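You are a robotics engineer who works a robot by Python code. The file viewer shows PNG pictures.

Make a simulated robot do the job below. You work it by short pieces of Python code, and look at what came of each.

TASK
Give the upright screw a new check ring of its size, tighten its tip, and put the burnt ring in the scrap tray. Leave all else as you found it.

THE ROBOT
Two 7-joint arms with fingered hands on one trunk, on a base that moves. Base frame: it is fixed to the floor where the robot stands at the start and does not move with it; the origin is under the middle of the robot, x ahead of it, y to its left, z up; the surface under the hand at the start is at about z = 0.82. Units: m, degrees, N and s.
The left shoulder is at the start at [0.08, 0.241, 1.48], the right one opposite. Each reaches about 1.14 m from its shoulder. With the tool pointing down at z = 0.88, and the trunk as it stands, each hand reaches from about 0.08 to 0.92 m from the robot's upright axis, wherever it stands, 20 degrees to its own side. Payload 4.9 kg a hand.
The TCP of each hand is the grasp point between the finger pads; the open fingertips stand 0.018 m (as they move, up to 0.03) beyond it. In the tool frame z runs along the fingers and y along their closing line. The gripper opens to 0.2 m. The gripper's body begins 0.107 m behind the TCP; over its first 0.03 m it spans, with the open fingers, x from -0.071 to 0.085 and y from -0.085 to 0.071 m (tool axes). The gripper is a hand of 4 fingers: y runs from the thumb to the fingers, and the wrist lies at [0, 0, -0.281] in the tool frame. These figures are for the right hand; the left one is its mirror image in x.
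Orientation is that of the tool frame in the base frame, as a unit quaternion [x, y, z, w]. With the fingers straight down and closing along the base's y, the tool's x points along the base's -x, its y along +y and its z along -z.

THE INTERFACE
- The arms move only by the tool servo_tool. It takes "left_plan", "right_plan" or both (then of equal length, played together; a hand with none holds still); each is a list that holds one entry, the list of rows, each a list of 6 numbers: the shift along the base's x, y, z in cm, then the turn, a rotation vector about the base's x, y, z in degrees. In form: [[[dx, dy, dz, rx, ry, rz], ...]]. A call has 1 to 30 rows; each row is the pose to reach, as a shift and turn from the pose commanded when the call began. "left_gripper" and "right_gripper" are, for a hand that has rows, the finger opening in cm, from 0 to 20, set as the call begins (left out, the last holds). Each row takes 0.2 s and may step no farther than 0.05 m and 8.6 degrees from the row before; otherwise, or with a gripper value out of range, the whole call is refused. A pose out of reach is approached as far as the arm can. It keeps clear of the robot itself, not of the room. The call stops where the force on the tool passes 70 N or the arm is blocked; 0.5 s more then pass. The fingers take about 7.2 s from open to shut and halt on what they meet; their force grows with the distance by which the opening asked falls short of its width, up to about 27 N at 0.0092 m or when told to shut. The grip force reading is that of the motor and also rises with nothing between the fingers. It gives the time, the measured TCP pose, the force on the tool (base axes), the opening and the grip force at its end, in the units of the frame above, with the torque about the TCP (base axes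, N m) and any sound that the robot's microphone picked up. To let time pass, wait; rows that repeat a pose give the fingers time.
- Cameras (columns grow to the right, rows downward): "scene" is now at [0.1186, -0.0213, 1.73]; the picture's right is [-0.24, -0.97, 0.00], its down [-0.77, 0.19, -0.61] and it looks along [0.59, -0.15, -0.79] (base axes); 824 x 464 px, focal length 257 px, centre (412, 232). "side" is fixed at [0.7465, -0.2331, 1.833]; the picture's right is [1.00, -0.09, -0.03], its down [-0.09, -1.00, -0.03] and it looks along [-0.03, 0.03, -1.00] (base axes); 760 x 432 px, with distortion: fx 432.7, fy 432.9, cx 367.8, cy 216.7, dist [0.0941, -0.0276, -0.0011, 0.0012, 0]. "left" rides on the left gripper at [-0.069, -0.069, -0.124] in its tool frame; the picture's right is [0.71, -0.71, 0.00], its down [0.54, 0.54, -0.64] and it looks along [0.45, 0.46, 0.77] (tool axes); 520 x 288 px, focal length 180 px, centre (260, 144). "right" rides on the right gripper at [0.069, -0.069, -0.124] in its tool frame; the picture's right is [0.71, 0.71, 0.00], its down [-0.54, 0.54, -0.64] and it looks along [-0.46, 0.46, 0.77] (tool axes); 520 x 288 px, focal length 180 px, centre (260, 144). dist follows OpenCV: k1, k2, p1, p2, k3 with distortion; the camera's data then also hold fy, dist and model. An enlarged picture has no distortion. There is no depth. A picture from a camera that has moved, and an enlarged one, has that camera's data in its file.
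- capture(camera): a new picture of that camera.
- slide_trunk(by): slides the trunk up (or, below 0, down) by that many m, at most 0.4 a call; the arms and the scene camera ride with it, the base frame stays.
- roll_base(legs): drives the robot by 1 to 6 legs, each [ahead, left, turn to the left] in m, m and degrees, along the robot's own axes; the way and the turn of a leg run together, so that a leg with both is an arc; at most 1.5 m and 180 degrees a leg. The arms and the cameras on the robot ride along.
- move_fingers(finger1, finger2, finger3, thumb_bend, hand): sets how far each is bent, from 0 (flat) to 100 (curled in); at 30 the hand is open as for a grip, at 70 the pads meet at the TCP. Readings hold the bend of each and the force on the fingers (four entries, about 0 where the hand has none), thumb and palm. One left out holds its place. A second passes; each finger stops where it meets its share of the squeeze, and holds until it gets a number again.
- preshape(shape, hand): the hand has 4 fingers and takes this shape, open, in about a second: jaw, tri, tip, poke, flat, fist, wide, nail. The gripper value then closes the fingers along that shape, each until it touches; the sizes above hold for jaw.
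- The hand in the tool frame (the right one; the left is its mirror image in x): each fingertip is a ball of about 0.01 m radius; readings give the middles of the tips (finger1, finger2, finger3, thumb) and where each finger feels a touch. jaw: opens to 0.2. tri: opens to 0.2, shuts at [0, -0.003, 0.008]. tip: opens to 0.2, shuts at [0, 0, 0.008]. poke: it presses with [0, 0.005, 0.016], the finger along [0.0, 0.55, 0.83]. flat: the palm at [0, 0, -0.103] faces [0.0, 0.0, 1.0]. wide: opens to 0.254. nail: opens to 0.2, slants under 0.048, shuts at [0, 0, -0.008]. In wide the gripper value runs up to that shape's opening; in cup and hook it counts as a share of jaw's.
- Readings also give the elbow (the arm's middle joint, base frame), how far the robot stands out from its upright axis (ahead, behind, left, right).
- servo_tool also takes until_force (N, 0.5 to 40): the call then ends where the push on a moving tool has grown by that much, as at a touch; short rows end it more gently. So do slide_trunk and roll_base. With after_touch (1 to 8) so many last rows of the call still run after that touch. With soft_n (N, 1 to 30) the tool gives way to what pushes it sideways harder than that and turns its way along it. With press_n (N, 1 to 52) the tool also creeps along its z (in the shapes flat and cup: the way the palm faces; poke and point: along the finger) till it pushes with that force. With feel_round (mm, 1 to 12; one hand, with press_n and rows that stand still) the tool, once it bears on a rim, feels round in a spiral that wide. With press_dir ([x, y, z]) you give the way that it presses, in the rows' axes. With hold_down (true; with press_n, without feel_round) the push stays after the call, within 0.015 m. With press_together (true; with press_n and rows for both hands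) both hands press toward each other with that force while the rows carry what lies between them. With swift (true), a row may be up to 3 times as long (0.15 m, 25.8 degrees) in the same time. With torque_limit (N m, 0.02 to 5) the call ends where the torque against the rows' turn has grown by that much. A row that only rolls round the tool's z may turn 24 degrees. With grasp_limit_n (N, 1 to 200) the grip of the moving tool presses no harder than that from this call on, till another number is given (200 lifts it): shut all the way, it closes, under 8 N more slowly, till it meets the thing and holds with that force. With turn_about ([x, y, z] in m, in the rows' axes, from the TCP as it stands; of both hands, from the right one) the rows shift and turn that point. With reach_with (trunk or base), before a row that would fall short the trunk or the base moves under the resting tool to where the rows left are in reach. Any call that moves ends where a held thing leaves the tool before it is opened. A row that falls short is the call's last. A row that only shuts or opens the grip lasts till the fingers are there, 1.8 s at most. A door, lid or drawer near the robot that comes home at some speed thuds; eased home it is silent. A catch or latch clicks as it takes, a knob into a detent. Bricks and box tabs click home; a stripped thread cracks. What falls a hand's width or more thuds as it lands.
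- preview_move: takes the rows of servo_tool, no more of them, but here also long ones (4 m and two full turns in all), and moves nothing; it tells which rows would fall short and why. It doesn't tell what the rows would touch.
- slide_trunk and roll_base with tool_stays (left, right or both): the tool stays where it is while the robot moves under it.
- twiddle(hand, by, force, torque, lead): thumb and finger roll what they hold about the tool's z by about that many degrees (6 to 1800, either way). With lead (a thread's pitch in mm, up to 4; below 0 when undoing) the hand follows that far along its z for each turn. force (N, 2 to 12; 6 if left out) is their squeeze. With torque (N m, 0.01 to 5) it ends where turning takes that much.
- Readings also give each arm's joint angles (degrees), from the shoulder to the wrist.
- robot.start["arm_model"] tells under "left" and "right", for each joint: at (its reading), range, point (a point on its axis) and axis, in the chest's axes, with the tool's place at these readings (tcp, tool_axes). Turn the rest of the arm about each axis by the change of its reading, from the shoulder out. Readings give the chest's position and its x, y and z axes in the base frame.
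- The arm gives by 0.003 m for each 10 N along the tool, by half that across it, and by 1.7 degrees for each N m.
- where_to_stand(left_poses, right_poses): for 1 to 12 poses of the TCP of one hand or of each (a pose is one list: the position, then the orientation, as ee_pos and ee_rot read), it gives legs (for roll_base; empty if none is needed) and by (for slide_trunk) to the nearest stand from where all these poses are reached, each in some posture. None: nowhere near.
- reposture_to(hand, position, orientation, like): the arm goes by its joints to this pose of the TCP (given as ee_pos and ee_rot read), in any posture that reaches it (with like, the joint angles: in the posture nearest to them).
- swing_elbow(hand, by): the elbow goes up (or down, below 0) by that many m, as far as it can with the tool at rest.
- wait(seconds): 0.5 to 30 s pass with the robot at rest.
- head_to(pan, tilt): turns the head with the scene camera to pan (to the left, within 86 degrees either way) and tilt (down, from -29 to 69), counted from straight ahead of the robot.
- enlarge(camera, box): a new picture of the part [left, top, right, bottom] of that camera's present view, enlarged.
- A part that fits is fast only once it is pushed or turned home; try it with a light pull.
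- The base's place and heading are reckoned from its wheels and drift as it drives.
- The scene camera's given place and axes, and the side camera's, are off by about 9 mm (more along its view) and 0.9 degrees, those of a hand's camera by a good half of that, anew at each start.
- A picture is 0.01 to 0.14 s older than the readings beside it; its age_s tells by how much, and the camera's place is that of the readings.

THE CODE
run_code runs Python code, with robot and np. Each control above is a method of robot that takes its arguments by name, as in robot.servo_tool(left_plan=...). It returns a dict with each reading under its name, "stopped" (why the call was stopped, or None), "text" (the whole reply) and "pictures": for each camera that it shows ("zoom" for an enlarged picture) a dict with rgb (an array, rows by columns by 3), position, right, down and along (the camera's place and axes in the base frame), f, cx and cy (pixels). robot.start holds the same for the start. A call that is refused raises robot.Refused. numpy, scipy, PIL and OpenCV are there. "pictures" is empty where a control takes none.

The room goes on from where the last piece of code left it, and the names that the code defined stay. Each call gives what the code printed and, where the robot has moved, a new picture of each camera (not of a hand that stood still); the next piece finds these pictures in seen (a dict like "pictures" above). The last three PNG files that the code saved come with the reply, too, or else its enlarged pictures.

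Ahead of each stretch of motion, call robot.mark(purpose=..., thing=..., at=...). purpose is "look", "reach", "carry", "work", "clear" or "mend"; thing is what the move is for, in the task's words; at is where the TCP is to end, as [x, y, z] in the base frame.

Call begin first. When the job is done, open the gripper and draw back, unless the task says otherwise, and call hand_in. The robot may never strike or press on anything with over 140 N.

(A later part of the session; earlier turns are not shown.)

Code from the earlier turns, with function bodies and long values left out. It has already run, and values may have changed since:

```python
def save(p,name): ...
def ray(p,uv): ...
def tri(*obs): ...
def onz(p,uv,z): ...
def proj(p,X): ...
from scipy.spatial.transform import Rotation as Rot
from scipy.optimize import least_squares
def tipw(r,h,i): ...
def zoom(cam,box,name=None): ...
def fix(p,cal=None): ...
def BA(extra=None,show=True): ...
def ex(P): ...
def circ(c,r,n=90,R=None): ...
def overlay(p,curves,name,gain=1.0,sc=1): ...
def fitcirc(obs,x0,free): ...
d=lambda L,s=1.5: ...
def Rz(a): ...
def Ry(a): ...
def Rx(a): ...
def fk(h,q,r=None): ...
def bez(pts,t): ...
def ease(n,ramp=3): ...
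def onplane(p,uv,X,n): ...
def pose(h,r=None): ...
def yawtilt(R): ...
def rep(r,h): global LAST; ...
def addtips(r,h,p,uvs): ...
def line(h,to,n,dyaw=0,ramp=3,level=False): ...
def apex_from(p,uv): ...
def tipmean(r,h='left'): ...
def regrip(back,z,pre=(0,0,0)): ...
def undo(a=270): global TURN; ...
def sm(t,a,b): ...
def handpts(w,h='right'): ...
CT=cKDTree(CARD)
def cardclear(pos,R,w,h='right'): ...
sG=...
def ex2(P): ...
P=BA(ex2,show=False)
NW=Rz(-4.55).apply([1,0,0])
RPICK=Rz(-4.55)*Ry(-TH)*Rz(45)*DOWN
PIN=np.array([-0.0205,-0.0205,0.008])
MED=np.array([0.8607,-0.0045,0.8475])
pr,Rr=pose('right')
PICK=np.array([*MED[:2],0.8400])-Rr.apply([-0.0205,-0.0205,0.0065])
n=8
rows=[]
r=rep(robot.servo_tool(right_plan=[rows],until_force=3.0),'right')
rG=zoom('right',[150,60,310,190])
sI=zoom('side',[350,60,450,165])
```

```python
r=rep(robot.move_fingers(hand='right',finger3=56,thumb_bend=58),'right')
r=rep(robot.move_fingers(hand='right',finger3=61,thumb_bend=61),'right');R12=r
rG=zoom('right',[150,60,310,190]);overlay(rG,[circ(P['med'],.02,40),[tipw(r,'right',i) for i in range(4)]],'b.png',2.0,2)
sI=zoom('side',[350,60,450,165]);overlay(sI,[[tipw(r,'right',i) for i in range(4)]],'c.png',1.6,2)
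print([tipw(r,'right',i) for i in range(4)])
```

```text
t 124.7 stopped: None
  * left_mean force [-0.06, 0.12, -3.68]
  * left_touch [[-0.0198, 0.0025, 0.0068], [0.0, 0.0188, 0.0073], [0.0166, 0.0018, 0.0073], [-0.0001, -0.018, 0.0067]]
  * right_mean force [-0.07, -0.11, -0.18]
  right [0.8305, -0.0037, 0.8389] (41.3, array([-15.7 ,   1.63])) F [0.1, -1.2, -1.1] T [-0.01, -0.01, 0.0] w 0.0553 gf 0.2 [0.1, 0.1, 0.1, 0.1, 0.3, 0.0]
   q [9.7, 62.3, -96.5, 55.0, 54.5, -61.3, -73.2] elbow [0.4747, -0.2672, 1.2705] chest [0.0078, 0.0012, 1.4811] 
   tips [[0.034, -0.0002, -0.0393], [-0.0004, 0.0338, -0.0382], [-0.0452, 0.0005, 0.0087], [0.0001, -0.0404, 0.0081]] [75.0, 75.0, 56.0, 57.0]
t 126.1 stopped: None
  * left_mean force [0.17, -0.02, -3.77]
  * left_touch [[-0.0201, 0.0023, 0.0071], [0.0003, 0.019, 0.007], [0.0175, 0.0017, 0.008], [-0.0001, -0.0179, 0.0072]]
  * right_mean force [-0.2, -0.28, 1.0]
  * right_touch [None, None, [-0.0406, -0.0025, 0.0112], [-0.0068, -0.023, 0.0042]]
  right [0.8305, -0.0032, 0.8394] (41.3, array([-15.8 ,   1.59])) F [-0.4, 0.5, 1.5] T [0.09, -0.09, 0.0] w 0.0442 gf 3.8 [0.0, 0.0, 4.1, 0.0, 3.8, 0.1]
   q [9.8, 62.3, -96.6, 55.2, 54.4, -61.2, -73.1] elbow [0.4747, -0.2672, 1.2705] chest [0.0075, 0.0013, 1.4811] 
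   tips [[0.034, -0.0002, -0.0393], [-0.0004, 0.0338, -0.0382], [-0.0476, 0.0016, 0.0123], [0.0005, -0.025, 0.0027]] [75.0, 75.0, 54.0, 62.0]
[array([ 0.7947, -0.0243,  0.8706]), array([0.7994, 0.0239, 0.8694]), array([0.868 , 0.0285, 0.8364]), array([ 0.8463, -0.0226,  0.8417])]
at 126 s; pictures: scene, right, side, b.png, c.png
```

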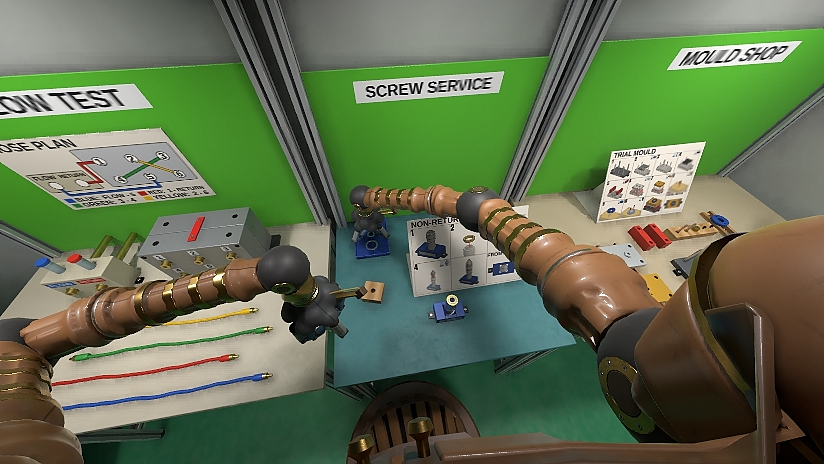

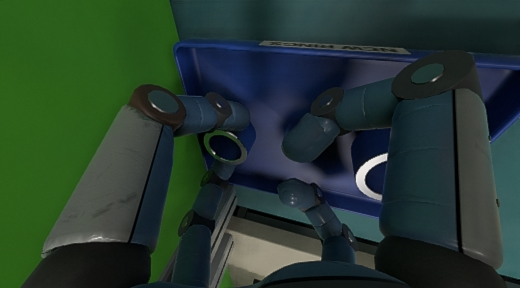

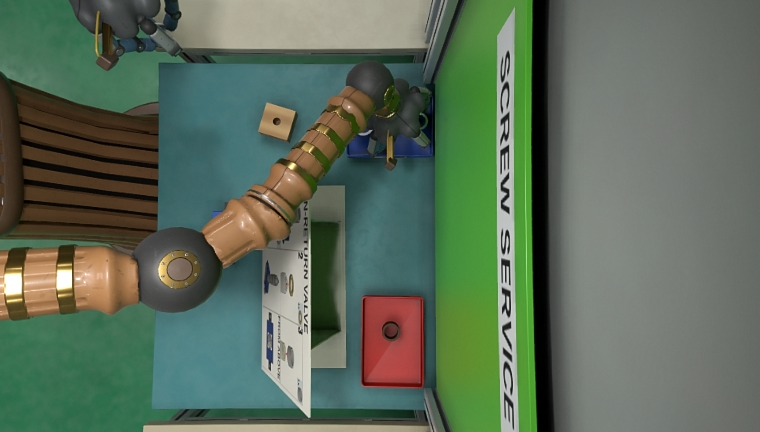

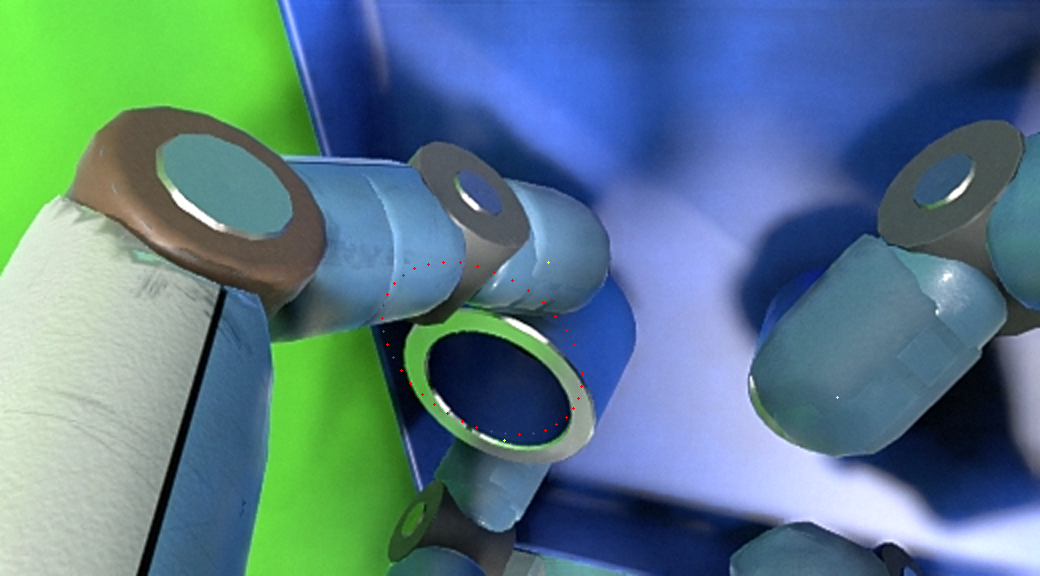

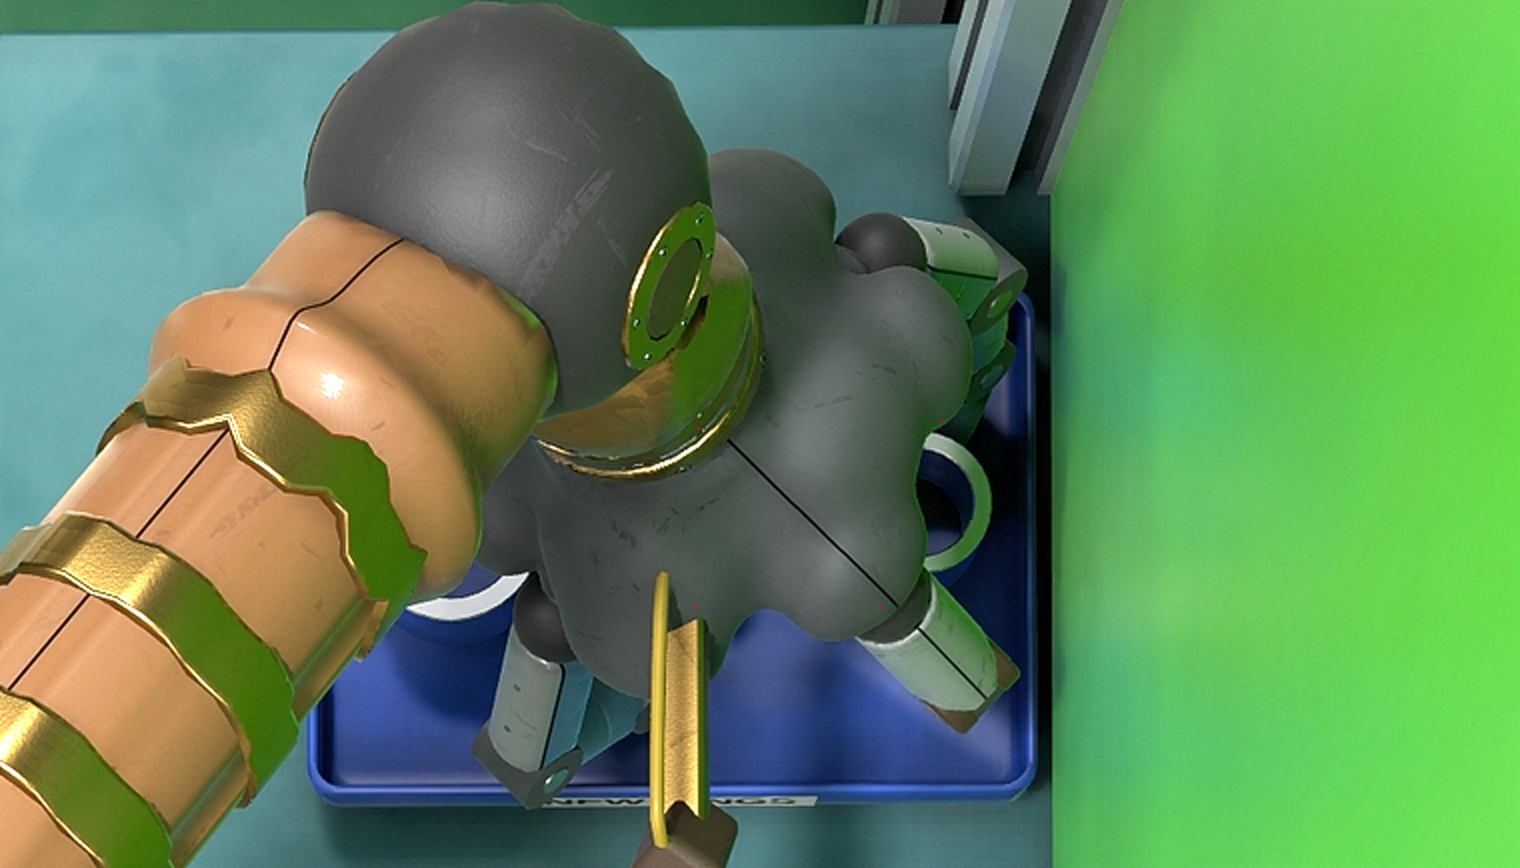

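```python
def fitring(obs,x0):
    # obs: (picture, uv list, radius, depth under top face)
    def res(x):
        nrm=np.array([np.sin(x[3]),np.sin(x[4]),0]);nrm[2]=np.sqrt(1-nrm@nrm);out=[]
        for p,uvs,rad,dep in obs:
            c=x[:3]-nrm*dep
            for uv in uvs: out.append((np.linalg.norm(onplane(p,uv,c,nrm)-c)-rad)*1000)
        return out
    s=least_squares(res,np.array(x0,float),x_scale=[.001]*3+[.02]*2)
    x=s.x;nrm=np.array([np.sin(x[3]),np.sin(x[4]),0]);nrm[2]=np.sqrt(1-nrm@nrm)
    return x[:3],nrm,np.abs(s.fun).max()
c,nrm,e=fitring([(rG,d([(404,362),(415,327),(470,309),(540,331),(585,385),(595,420),(578,452),(530,463),(470,446),(425,408)],2),.02,0),
(rG,d([(426,368),(472,330),(540,360),(570,414),(525,445),(455,418)],2),.015,0),
(sI,d([(930,433),(975,458),(992,500),(975,548),(930,572)],2),.02,0)],[.858,.003,.85,0,.2])
print(c,np.degrees(np.arcsin(nrm[:2])),e)
pr,Rr=pose('right')
for t in R12['right_touch'][2:]:
    X=pr+Rr.apply(t);v=X-c;print(X,v@nrm,v-(v@nrm)*nrm)
cI=zoom('scene',[345,205,400,262]);overlay(cI,[],'a.png',2,1.5)
```

```text
[0.8589 0.0036 0.8477] [1.162  2.9426] 0.69559930426185
[0.8651 0.0209 0.837 ] -0.009741526034156612 [ 0.0063  0.0178 -0.001 ]
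[ 0.8509 -0.0164  0.8413] -0.007662182535381732 [-0.0079 -0.0196  0.0012]
at 126 s; pictures: a.png
```

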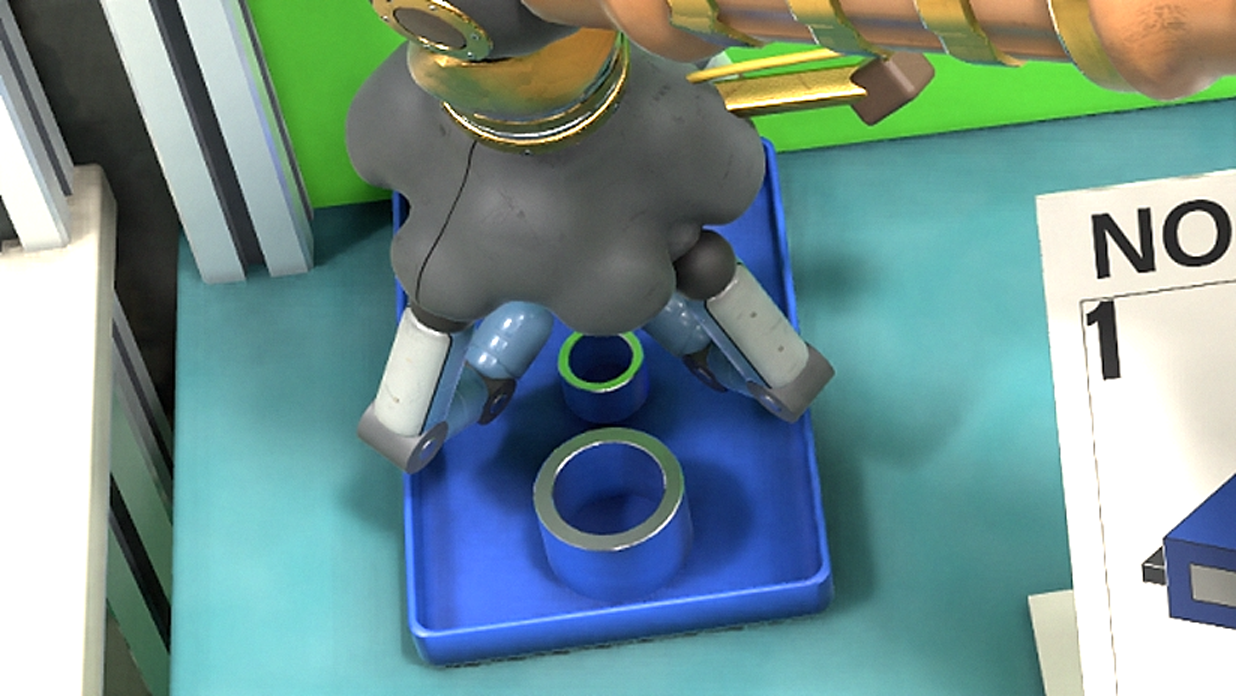

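```python
robot.mark(purpose='carry',thing='new check ring',at=[0.372,-0.22,0.955])
rows=[[-0.1,0,0.3,0,0,0],[-0.3,0,0.9,0,0,0],[-0.6,0.05,1.7,0,0,0],[-1.0,0.1,2.4,0,0,0],[-1.3,0.1,2.9,0,0,0]]
r=rep(robot.servo_tool(right_plan=[rows]),'right');R13=r
rH=zoom('right',[185,105,275,185]);overlay(rH,[],'b.png',2.2,2)
sJ=zoom('side',[385,95,445,145]);overlay(sJ,[],'c.png',1.6,1.5)
cI=zoom('scene',[345,205,400,262]);overlay(cI,[],'a.png',2,1)
```

```text
t 127.6 stopped: None
  * left_touch [[-0.0205, 0.0016, 0.0067], [0.0002, 0.0185, 0.0074], [0.0177, 0.0023, 0.0081], [0.0, -0.0177, 0.0069]]
  * right_touch [None, None, [-0.0417, -0.0034, 0.011], [-0.007, -0.0229, 0.0065]]
  * right joints allow a turn about the tool's z of [270.0, -110.0]
  right [0.8169, -0.0022, 0.8685] (41.2, array([-15.64,   1.79])) F [1.0, 0.8, -1.2] T [-0.01, 0.03, -0.03] w 0.0441 gf 3.9 [0.1, 0.0, 3.8, 0.0, 3.7, 0.0]
   q [13.0, 63.7, -96.7, 62.8, 53.2, -65.4, -70.0] elbow [0.4771, -0.2901, 1.2762] chest [0.0077, 0.0011, 1.4811] 
   tips [[0.034, -0.0002, -0.0393], [-0.0004, 0.0338, -0.0382], [-0.0476, 0.0016, 0.0123], [0.0005, -0.025, 0.0027]] [75.0, 75.0, 54.0, 62.0]
at 128 s; pictures: scene, right, side, b.png, c.png, a.png
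```

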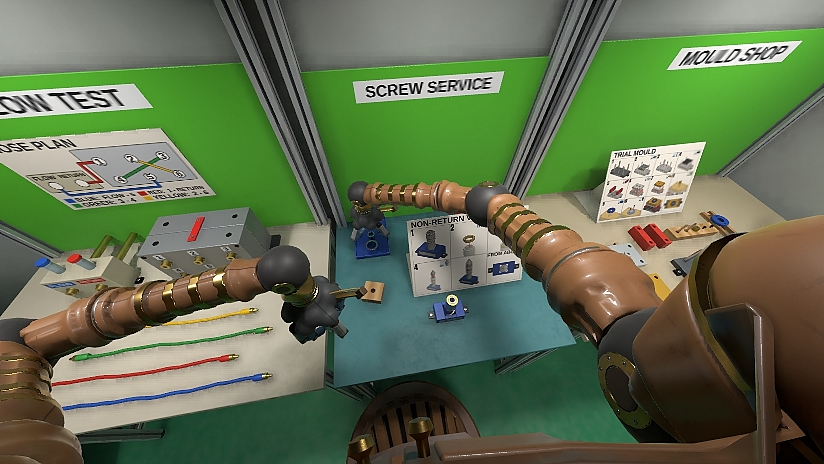

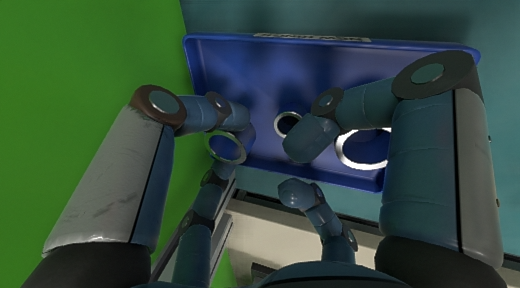

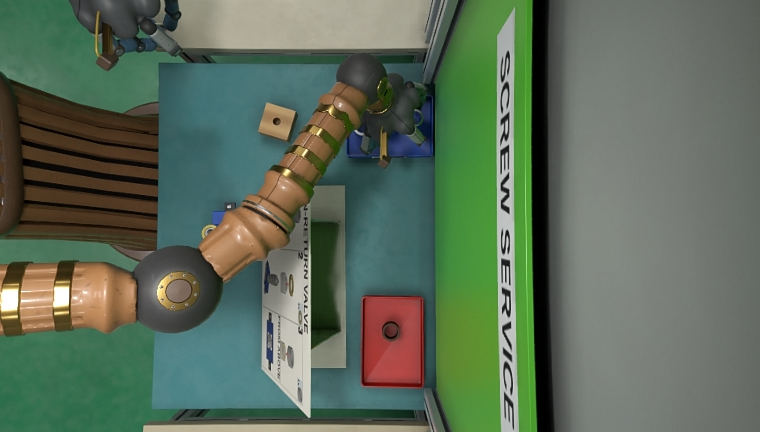

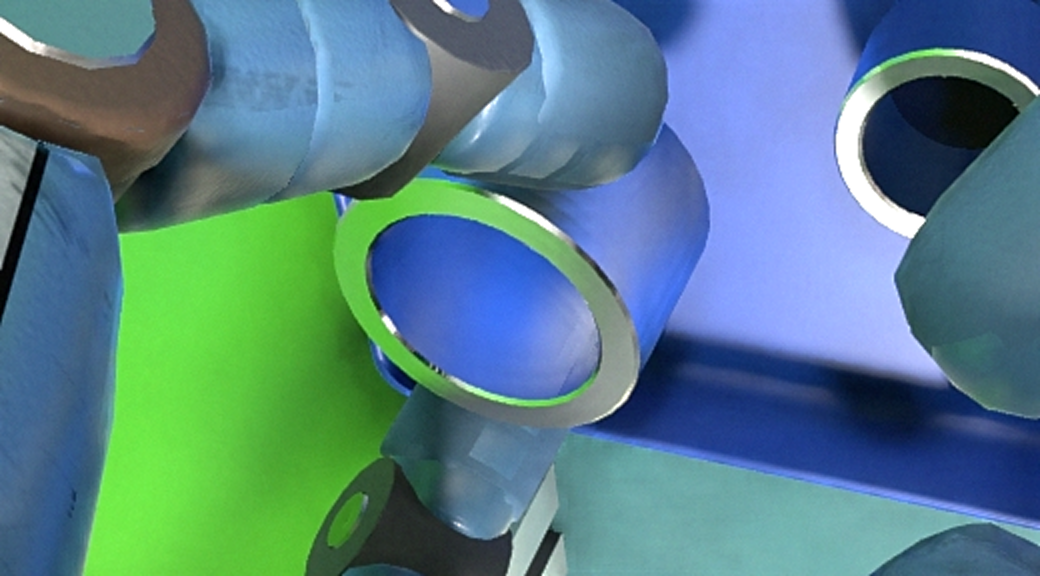

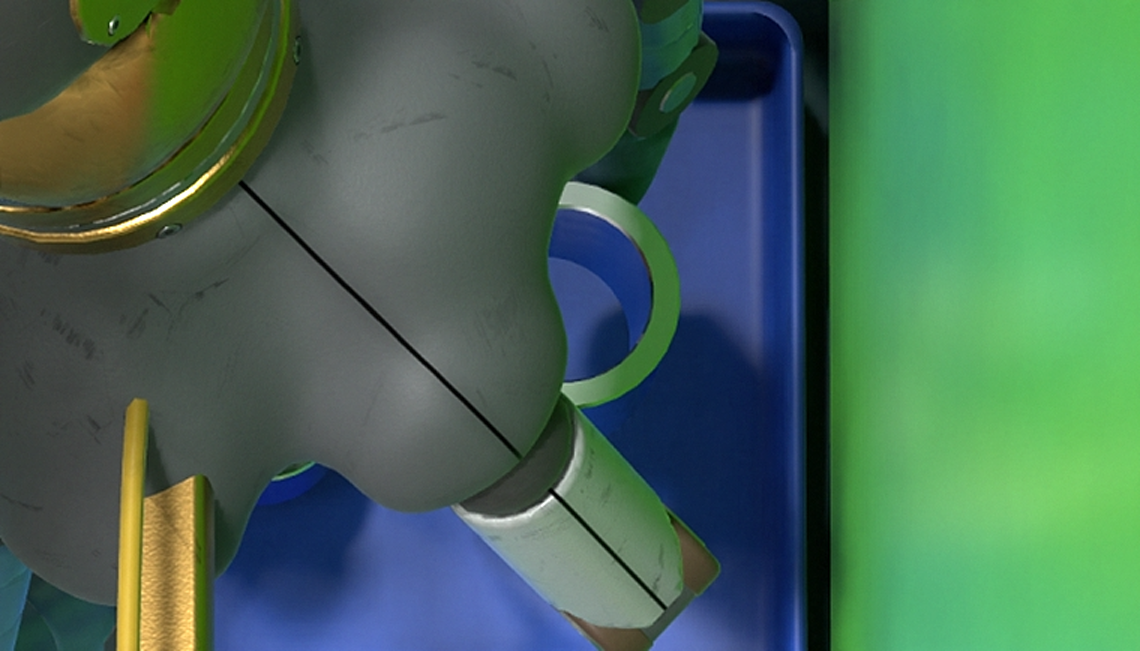

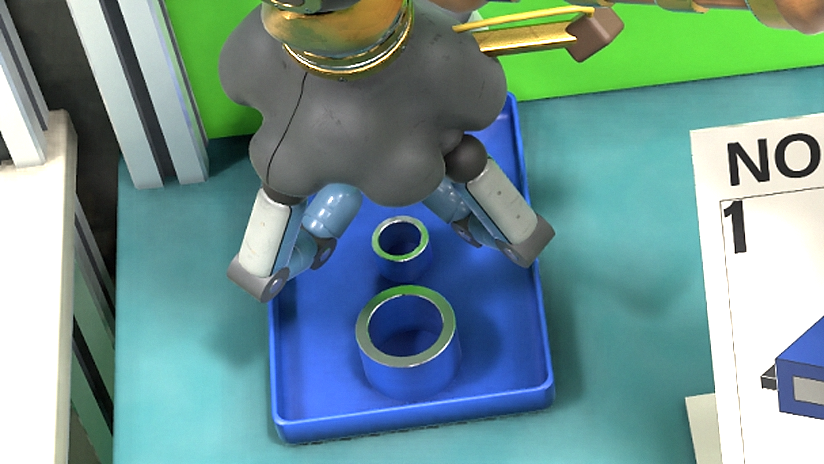

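```python
OUT=d([(333,255),(345,210),(420,179),(500,193),(570,238),(620,297),(640,365),(625,405),(550,428),(460,408),(410,378),(355,315)],2)
INN=d([(367,268),(385,228),(435,214),(520,238),(578,288),(601,348),(585,386),(530,399),(450,378),(390,322)],2)
BOT=d([(668,126),(697,168),(709,215),(703,250)],2)
c,nrm,e=fitring([(rH,OUT,.02,0),(rH,INN,.015,0),(rH,BOT,.02,.024),
(sJ,d([(572,182),(640,208),(682,293),(655,368),(582,407)],1.5),.02,0)],[.846,.003,.877,0,.1])
print(c,np.degrees(np.arcsin(nrm[:2])),e)
pr,Rr=pose('right');cT=Rr.inv().apply(c-pr);nT=Rr.inv().apply(nrm);print(cT,nT)
for t in R13['right_touch'][2:]:
    X=pr+Rr.apply(t);v=X-c;print(X,v@nrm,v-(v@nrm)*nrm)
def align(n): 
    a=np.cross([0,0,1],n);return Rot.from_rotvec(a/np.linalg.norm(a)*np.arcsin(np.linalg.norm(a)))
overlay(rH,[circ(c,.02,40,align(nrm)),circ(c,.015,40,align(nrm)),circ(c-.024*nrm,.02,40,align(nrm))],'a.png',2,2)
overlay(sJ,[circ(c,.02,40,align(nrm)),circ(c,.015,40,align(nrm)),circ(c-.024*nrm,.015,40,align(nrm))],'b.png',2,1.5)
```

```text
[0.8452 0.0052 0.8785] [3.2883 3.3989] 1.0143459005062458
[-0.0276 -0.0138 -0.0021] [-0.2689 -0.189  -0.9444]
[0.8528 0.0218 0.8665] -0.010545651397666049 [ 0.0082  0.0172 -0.0015]
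[ 0.8379 -0.0153  0.8681] -0.011939342736641956 [-0.0066 -0.0198  0.0016]
at 128 s; pictures: a.png, b.png
```

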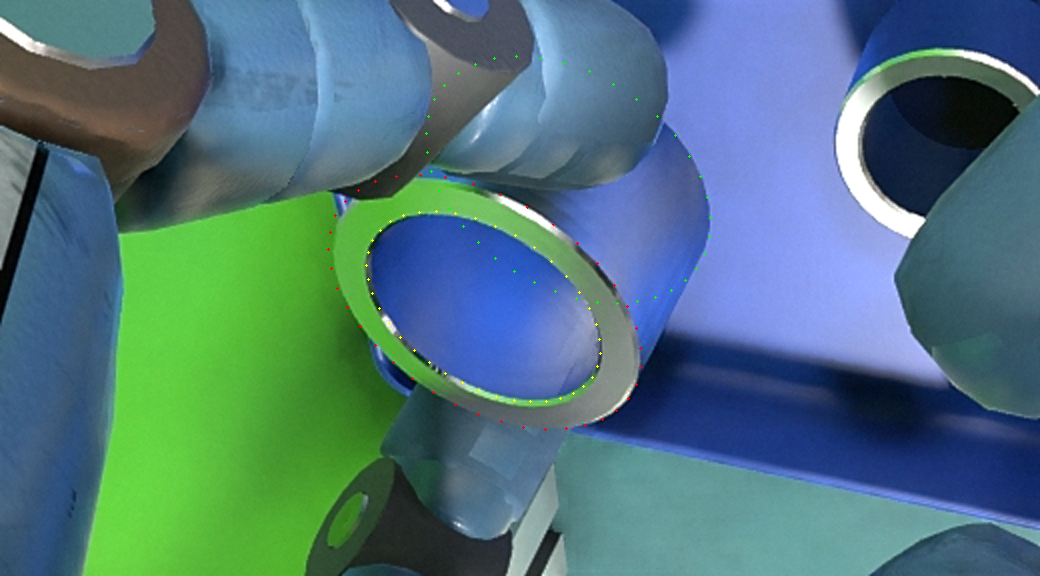

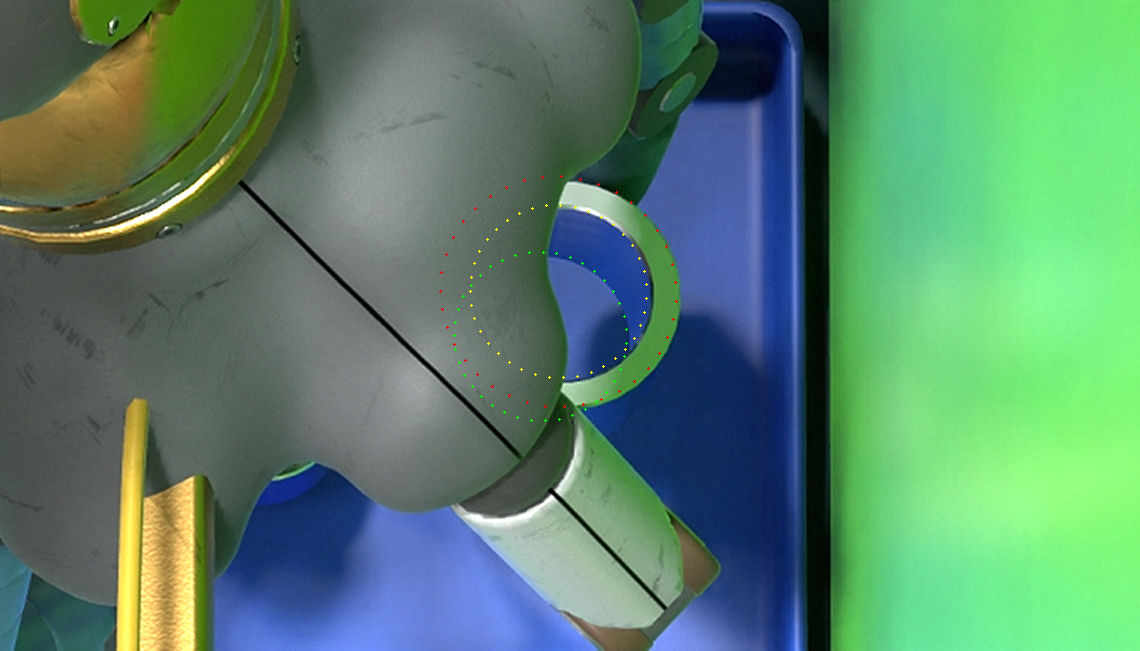

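```python
SEAT=P['seat'].copy()
bT=cT-0.024*nT
pr,Rr=pose('right');cor=align(nrm).inv().as_rotvec()
b0=pr+Rr.apply(bT);b1=SEAT+[0,0,0.018]
ctrl=[b0,b0+[-0.06,0.02,0.17],[0.58,0.04,1.08],[0.40,-0.19,1.10],b1]
extra=np.array([(0.091,0,-0.06,0.016),(0,0.091,-0.06,0.016),(0.06,0,-0.03,0.015),(0,0.06,-0.03,0.015),(*(cT-0.012*nT),0.024)])
hp=np.vstack([handpts(0.07),extra]);pl,Rl=pose('left');hl=handpts(0.04,'left');XL=pl+Rl.apply(hl[:,:3])
Rw=[];n=30
for i,t in enumerate(ease(n,6),1):
    R_=Rz(70*sm(i,8,29))*Rot.from_rotvec(cor*sm(i,0,15))*Rr
    p_=bez(ctrl,t)-R_.apply(bT)
    Rw.append([*map(float,(p_-pr)*100),*map(float,(R_*Rr.inv()).as_rotvec(degrees=True))])
    X=p_+R_.apply(hp[:,:3])
    dl=(np.linalg.norm(X[:,None]-XL[None],axis=2)-hp[:,3][:,None]-hl[:,3][None]).min()
    print(i,round((CT.query(X)[0]-hp[:,3]).min(),3),round(dl,3),end=' | ')
print(np.linalg.norm(np.diff(np.array(Rw)[:,:3],axis=0),axis=1).max(),p_)
print(robot.preview_move(right_plan=[Rw])['text'])
```

```text
1 0.132 0.274 | 2 0.133 0.27 | 3 0.124 0.263 | 4 0.11 0.254 | 5 0.093 0.242 | 6 0.074 0.228 | 7 0.054 0.214 | 8 0.038 0.2 | 9 0.029 0.183 | 10 0.031 0.164 | 11 0.041 0.141 | 12 0.045 0.117 | 13 0.037 0.098 | 14 0.026 0.089 | 15 0.023 0.092 | 16 0.031 0.102 | 17 0.043 0.105 | 18 0.058 0.117 | 19 0.073 0.127 | 20 0.086 0.133 | 21 0.096 0.142 | 22 0.104 0.156 | 23 0.109 0.173 | 24 0.11 0.191 | 25 0.109 0.209 | 26 0.106 0.223 | 27 0.101 0.234 | 28 0.097 0.242 | 29 0.094 0.247 | 30 0.092 0.25 | 2.8492616069537 [ 0.3954 -0.2419  0.9688]
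every row is in reach
right fingertips at the last pose, as now bent (base frame): [[0.405, -0.285, 0.996], [0.361, -0.264, 0.998], [0.379, -0.196, 0.97], [0.42, -0.233, 0.97]]
at 128 s; pictures: scene, side
```

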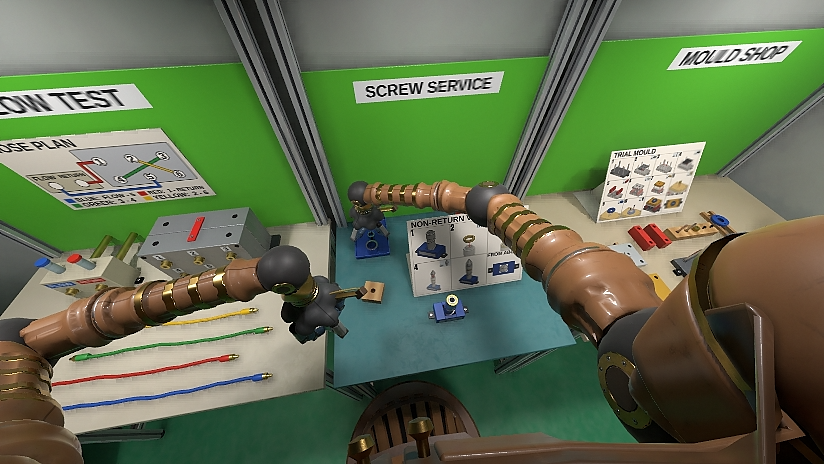

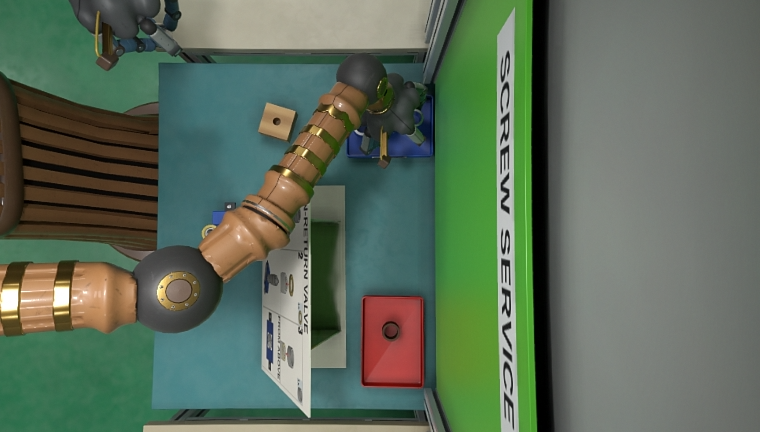

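```python
ctrl=[b0,b0+[-0.06,0.035,0.18],[0.57,0.075,1.09],[0.40,-0.19,1.10],b1]
Rw=[];cl=[];dls=[]
for i,t in enumerate(ease(n,6),1):
    R_=Rz(70*sm(i,8,29))*Rot.from_rotvec(cor*sm(i,0,15))*Rr
    p_=bez(ctrl,t)-R_.apply(bT)
    Rw.append([*map(float,(p_-pr)*100),*map(float,(R_*Rr.inv()).as_rotvec(degrees=True))])
    X=p_+R_.apply(hp[:,:3])
    dls.append((np.linalg.norm(X[:,None]-XL[None],axis=2)-hp[:,3][:,None]-hl[:,3][None]).min());cl.append((CT.query(X)[0]-hp[:,3]).min())
print(min(cl),min(dls))
pv=robot.preview_move(right_plan=[Rw]);print(pv['text'])
if 'every row is in reach' in pv['text'] and min(cl)>0.03 and min(dls)>0.05:
    robot.mark(purpose='carry',thing='new check ring',at=[0.3954,-0.2419,0.951])
    r=rep(robot.servo_tool(right_plan=[Rw]),'right');R14=r
    rI=zoom('right',[185,105,275,185]);overlay(rI,[],'a.png',1.8,2)
    sK=zoom('side',[180,215,236,251]);overlay(sK,[],'b.png',1.5,1.5)
    cK=zoom('scene',[432,283,472,316]);overlay(cK,[],'c.png',1.7,1.5)
```

```text
0.04055566519871517 0.07338270265083661
every row is in reach
right fingertips at the last pose, as now bent (base frame): [[0.405, -0.285, 0.996], [0.361, -0.264, 0.998], [0.379, -0.196, 0.97], [0.42, -0.233, 0.97]]
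t 134.9 stopped: None
  * left_touch [[-0.0195, 0.002, 0.0074], [0.0001, 0.0187, 0.0069], [0.0171, 0.0027, 0.0078], [0.0001, -0.0176, 0.007]]
  * right_touch [None, None, [-0.0422, -0.0051, 0.0112], [-0.0069, -0.0236, 0.0056]]
  * right joints allow a turn about the tool's z of [330.0, -70.0]
  right [0.3958, -0.2409, 0.9684] (111.3, array([ -4.82, -18.43])) F [0.0, 0.2, -1.5] T [-0.02, 0.01, -0.02] w 0.0438 gf 3.3 [0.0, 0.0, 3.7, 0.0, 3.7, 0.0]
   q [73.1, 90.1, -134.8, 137.6, 54.3, -42.1, -126.1] elbow [0.239, -0.6604, 1.4516] chest [0.005, -0.0008, 1.4815] 
   tips [[0.034, -0.0002, -0.0393], [-0.0004, 0.0338, -0.0382], [-0.0476, 0.0016, 0.0123], [0.0006, -0.0249, 0.0015]] [75.0, 75.0, 54.0, 62.0]
at 135 s; pictures: scene, right, side, a.png, b.png, c.png
```

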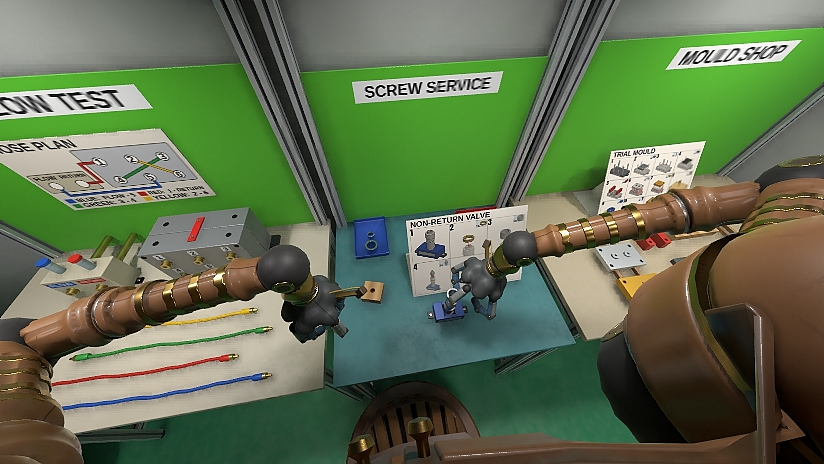

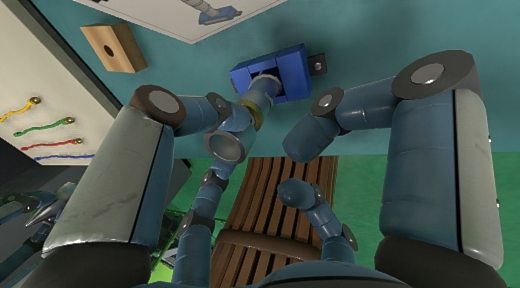

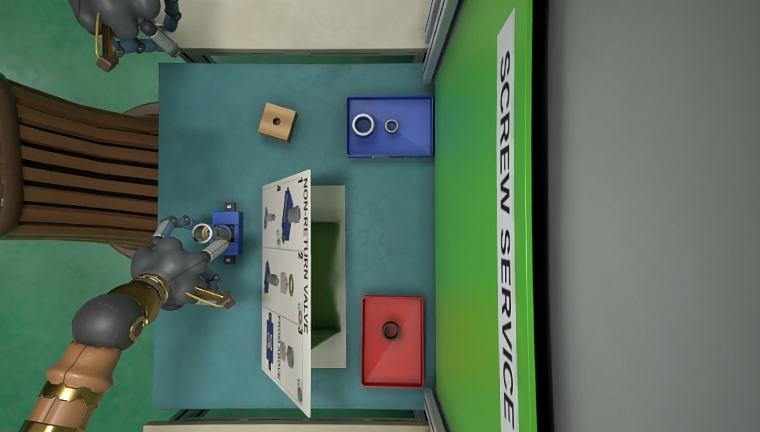

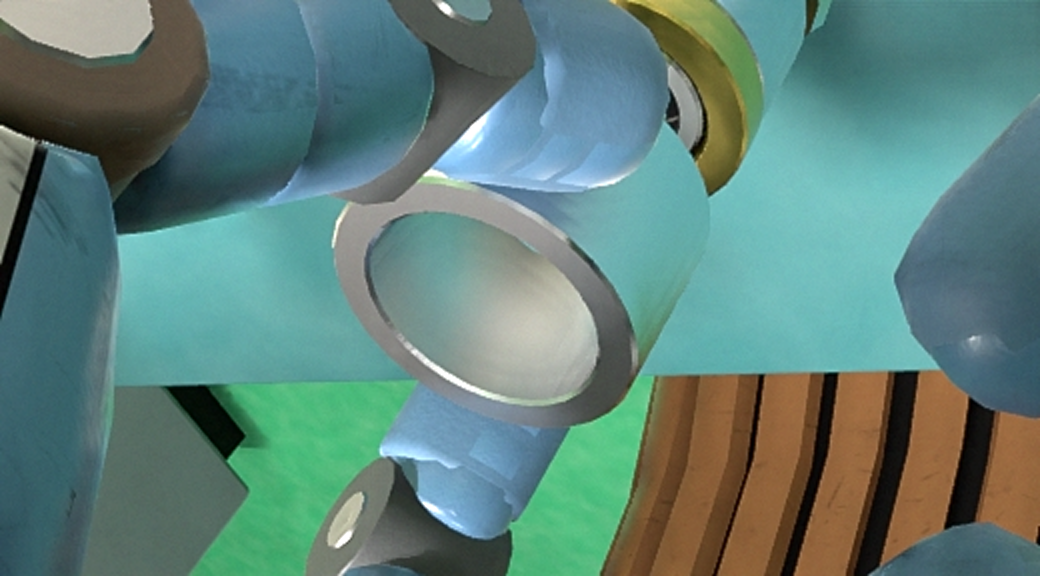

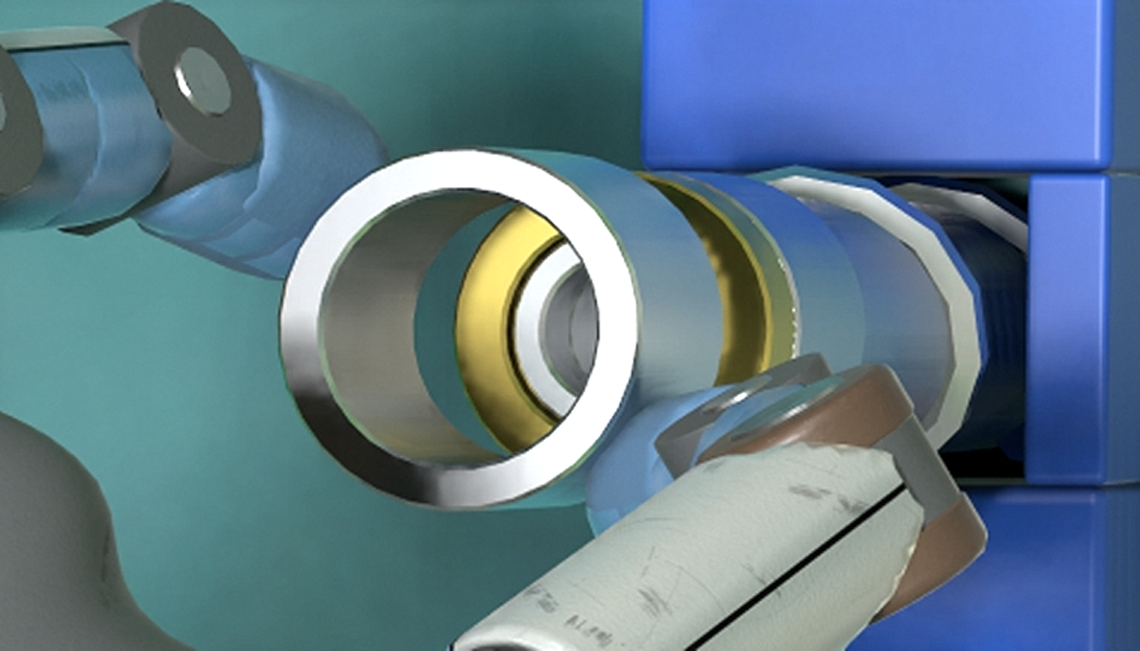

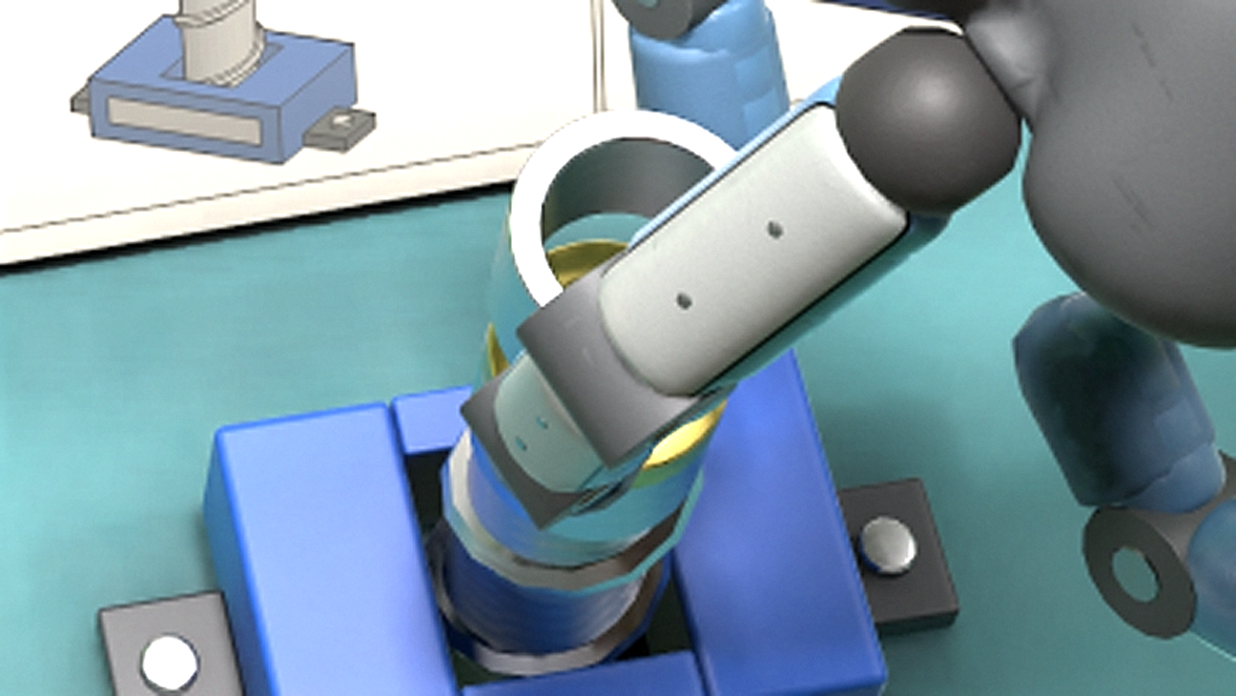

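```python
c,nrm,e=fitring([(sK,d([(279,330),(458,149),(639,330),(458,510),(331,203),(331,457),(586,202)]),.02,0),
(sK,d([(325,330),(460,194),(596,330),(460,465)]),.015,0),
(sK,d([(414,330),(445,243),(505,204),(445,415),(500,453)]),.015,.024),
(sK,d([(722,330),(700,245),(640,180)]),.02,.024),
(cK,d([(509,215),(540,145),(625,109),(700,125),(736,150),(540,303)]),.02,0)],[*SEAT[:2],.981,0,0])
b=c-0.024*nrm
print(c,np.degrees(np.arcsin(nrm[:2])),e,'bottom-seat',(b-SEAT)*1000)
pr,Rr=pose('right');print('by hand',(pr+Rr.apply(bT)-SEAT)*1000)
print('seat in side',onz(fix(sG),(520/1.5,331/1.5),SEAT[2]),SEAT)
overlay(sK,[circ(c,.02,40,align(nrm)),circ(c,.015,40,align(nrm)),circ(b,.015,40,align(nrm)),circ(SEAT,.018,40)],'a.png',1.2,1.5)
overlay(cK,[circ(c,.02,40,align(nrm)),circ(c,.015,40,align(nrm)),circ(b,.015,40,align(nrm)),circ(SEAT,.018,40)],'b.png',1.2,1.5)
```

```text
[ 0.3984 -0.2135  0.9822] [ 0.2967 -0.2192] 0.48196081920474576 bottom-seat [-0.3345  0.1573 19.4635]
by hand [ 0.1925  1.07   17.7656]
seat in side [ 0.3986 -0.2138  0.9388] [ 0.3986 -0.2136  0.9388]
at 135 s; pictures: a.png, b.png
```

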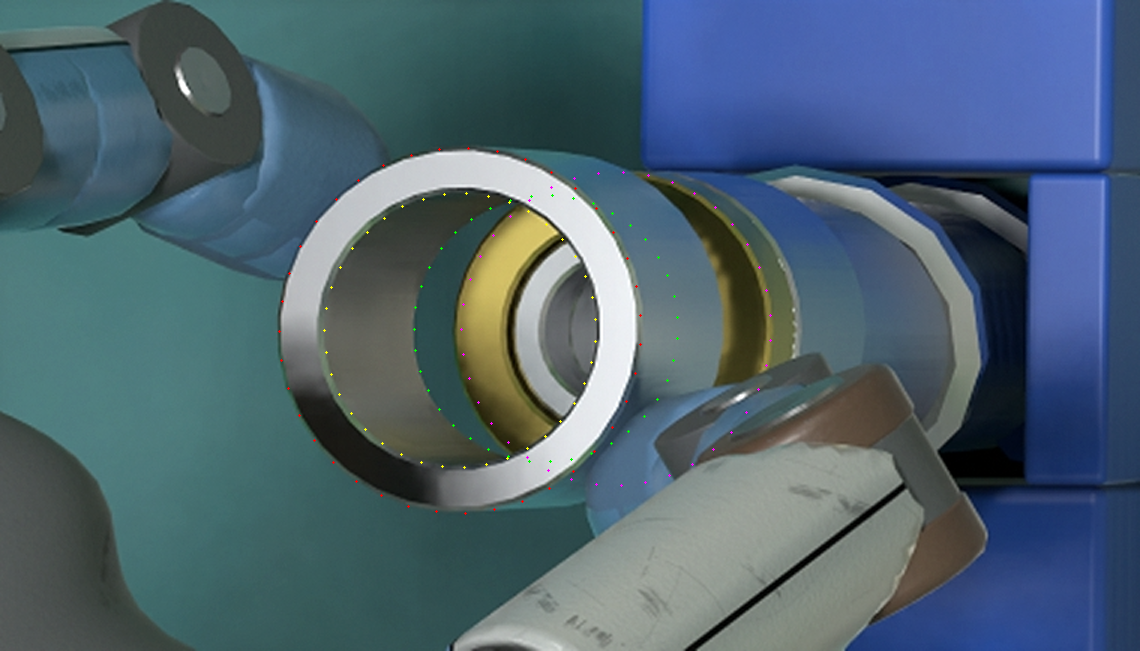

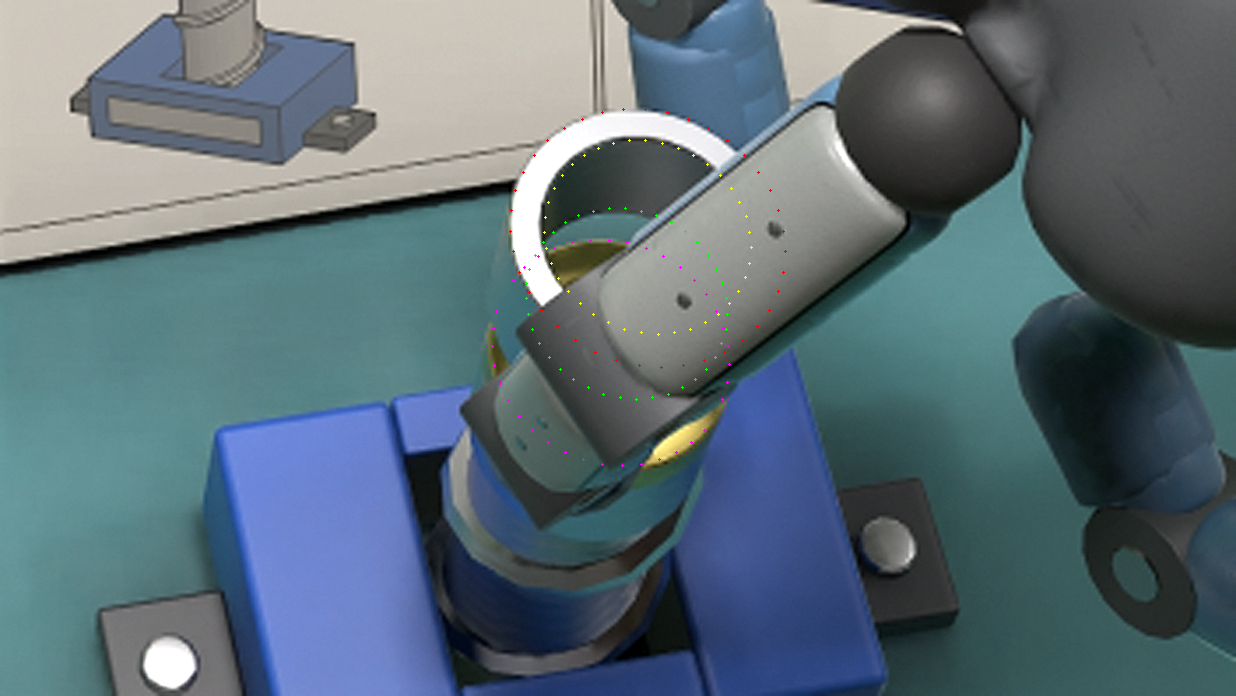

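```python
rows=[[0,0,-z,0,0,0] for z in (0.4,0.8,1.2,1.5,1.7,1.85,2.0,2.12,2.24)]
r=rep(robot.servo_tool(right_plan=[rows],until_force=1.8),'right');R15=r
def lookring():
    global sK,cK
    ref=[circ(SEAT+[0,0,.024],.02,40),circ(SEAT+[0,0,.024],.015,40),circ(SEAT,.015,40)]
    sK=zoom('side',[188,218,238,248]);overlay(sK,ref,'a.png',1.3,1.5)
    cK=zoom('scene',[432,286,468,316]);overlay(cK,ref,'b.png',1.4,1.5)
lookring()
```

```text
t 137.0 stopped: stopped in row 8 (right hand): the force on the tool changed by as much as was asked; the commanded pose now lies on the row's line, as far along as the tool got
  * left_touch [[-0.0202, 0.0016, 0.0067], [0.0, 0.0192, 0.0068], [0.017, 0.0024, 0.0081], [-0.0001, -0.0176, 0.0067]]
  * right_touch [None, None, [-0.0421, -0.0029, 0.0111], [-0.0068, -0.0219, 0.0094]]
  * right joints allow a turn about the tool's z of [330.0, -70.0]
  * stopped in row 8 (right hand) the force on the tool changed by as much as was asked; the commanded pose now lies on the row's line, as far along as the tool got
  right [0.3967, -0.2415, 0.9516] (111.3, array([ -4.82, -18.43])) F [-0.1, 0.1, 0.5] T [0.04, -0.02, -0.02] w 0.0441 gf 4.1 [0.0, 0.1, 4.2, 0.0, 4.6, 0.0]
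   q [72.7, 88.3, -136.2, 135.7, 52.8, -41.6, -126.3] elbow [0.2387, -0.6576, 1.4386] chest [0.005, -0.0008, 1.4815] 
   tips [[0.034, -0.0002, -0.0393], [-0.0004, 0.0338, -0.0382], [-0.0476, 0.0016, 0.0123], [-0.0003, -0.025, 0.0025]] [75.0, 75.0, 54.0, 62.0]
at 137 s; pictures: scene, right, side, a.png, b.png
```

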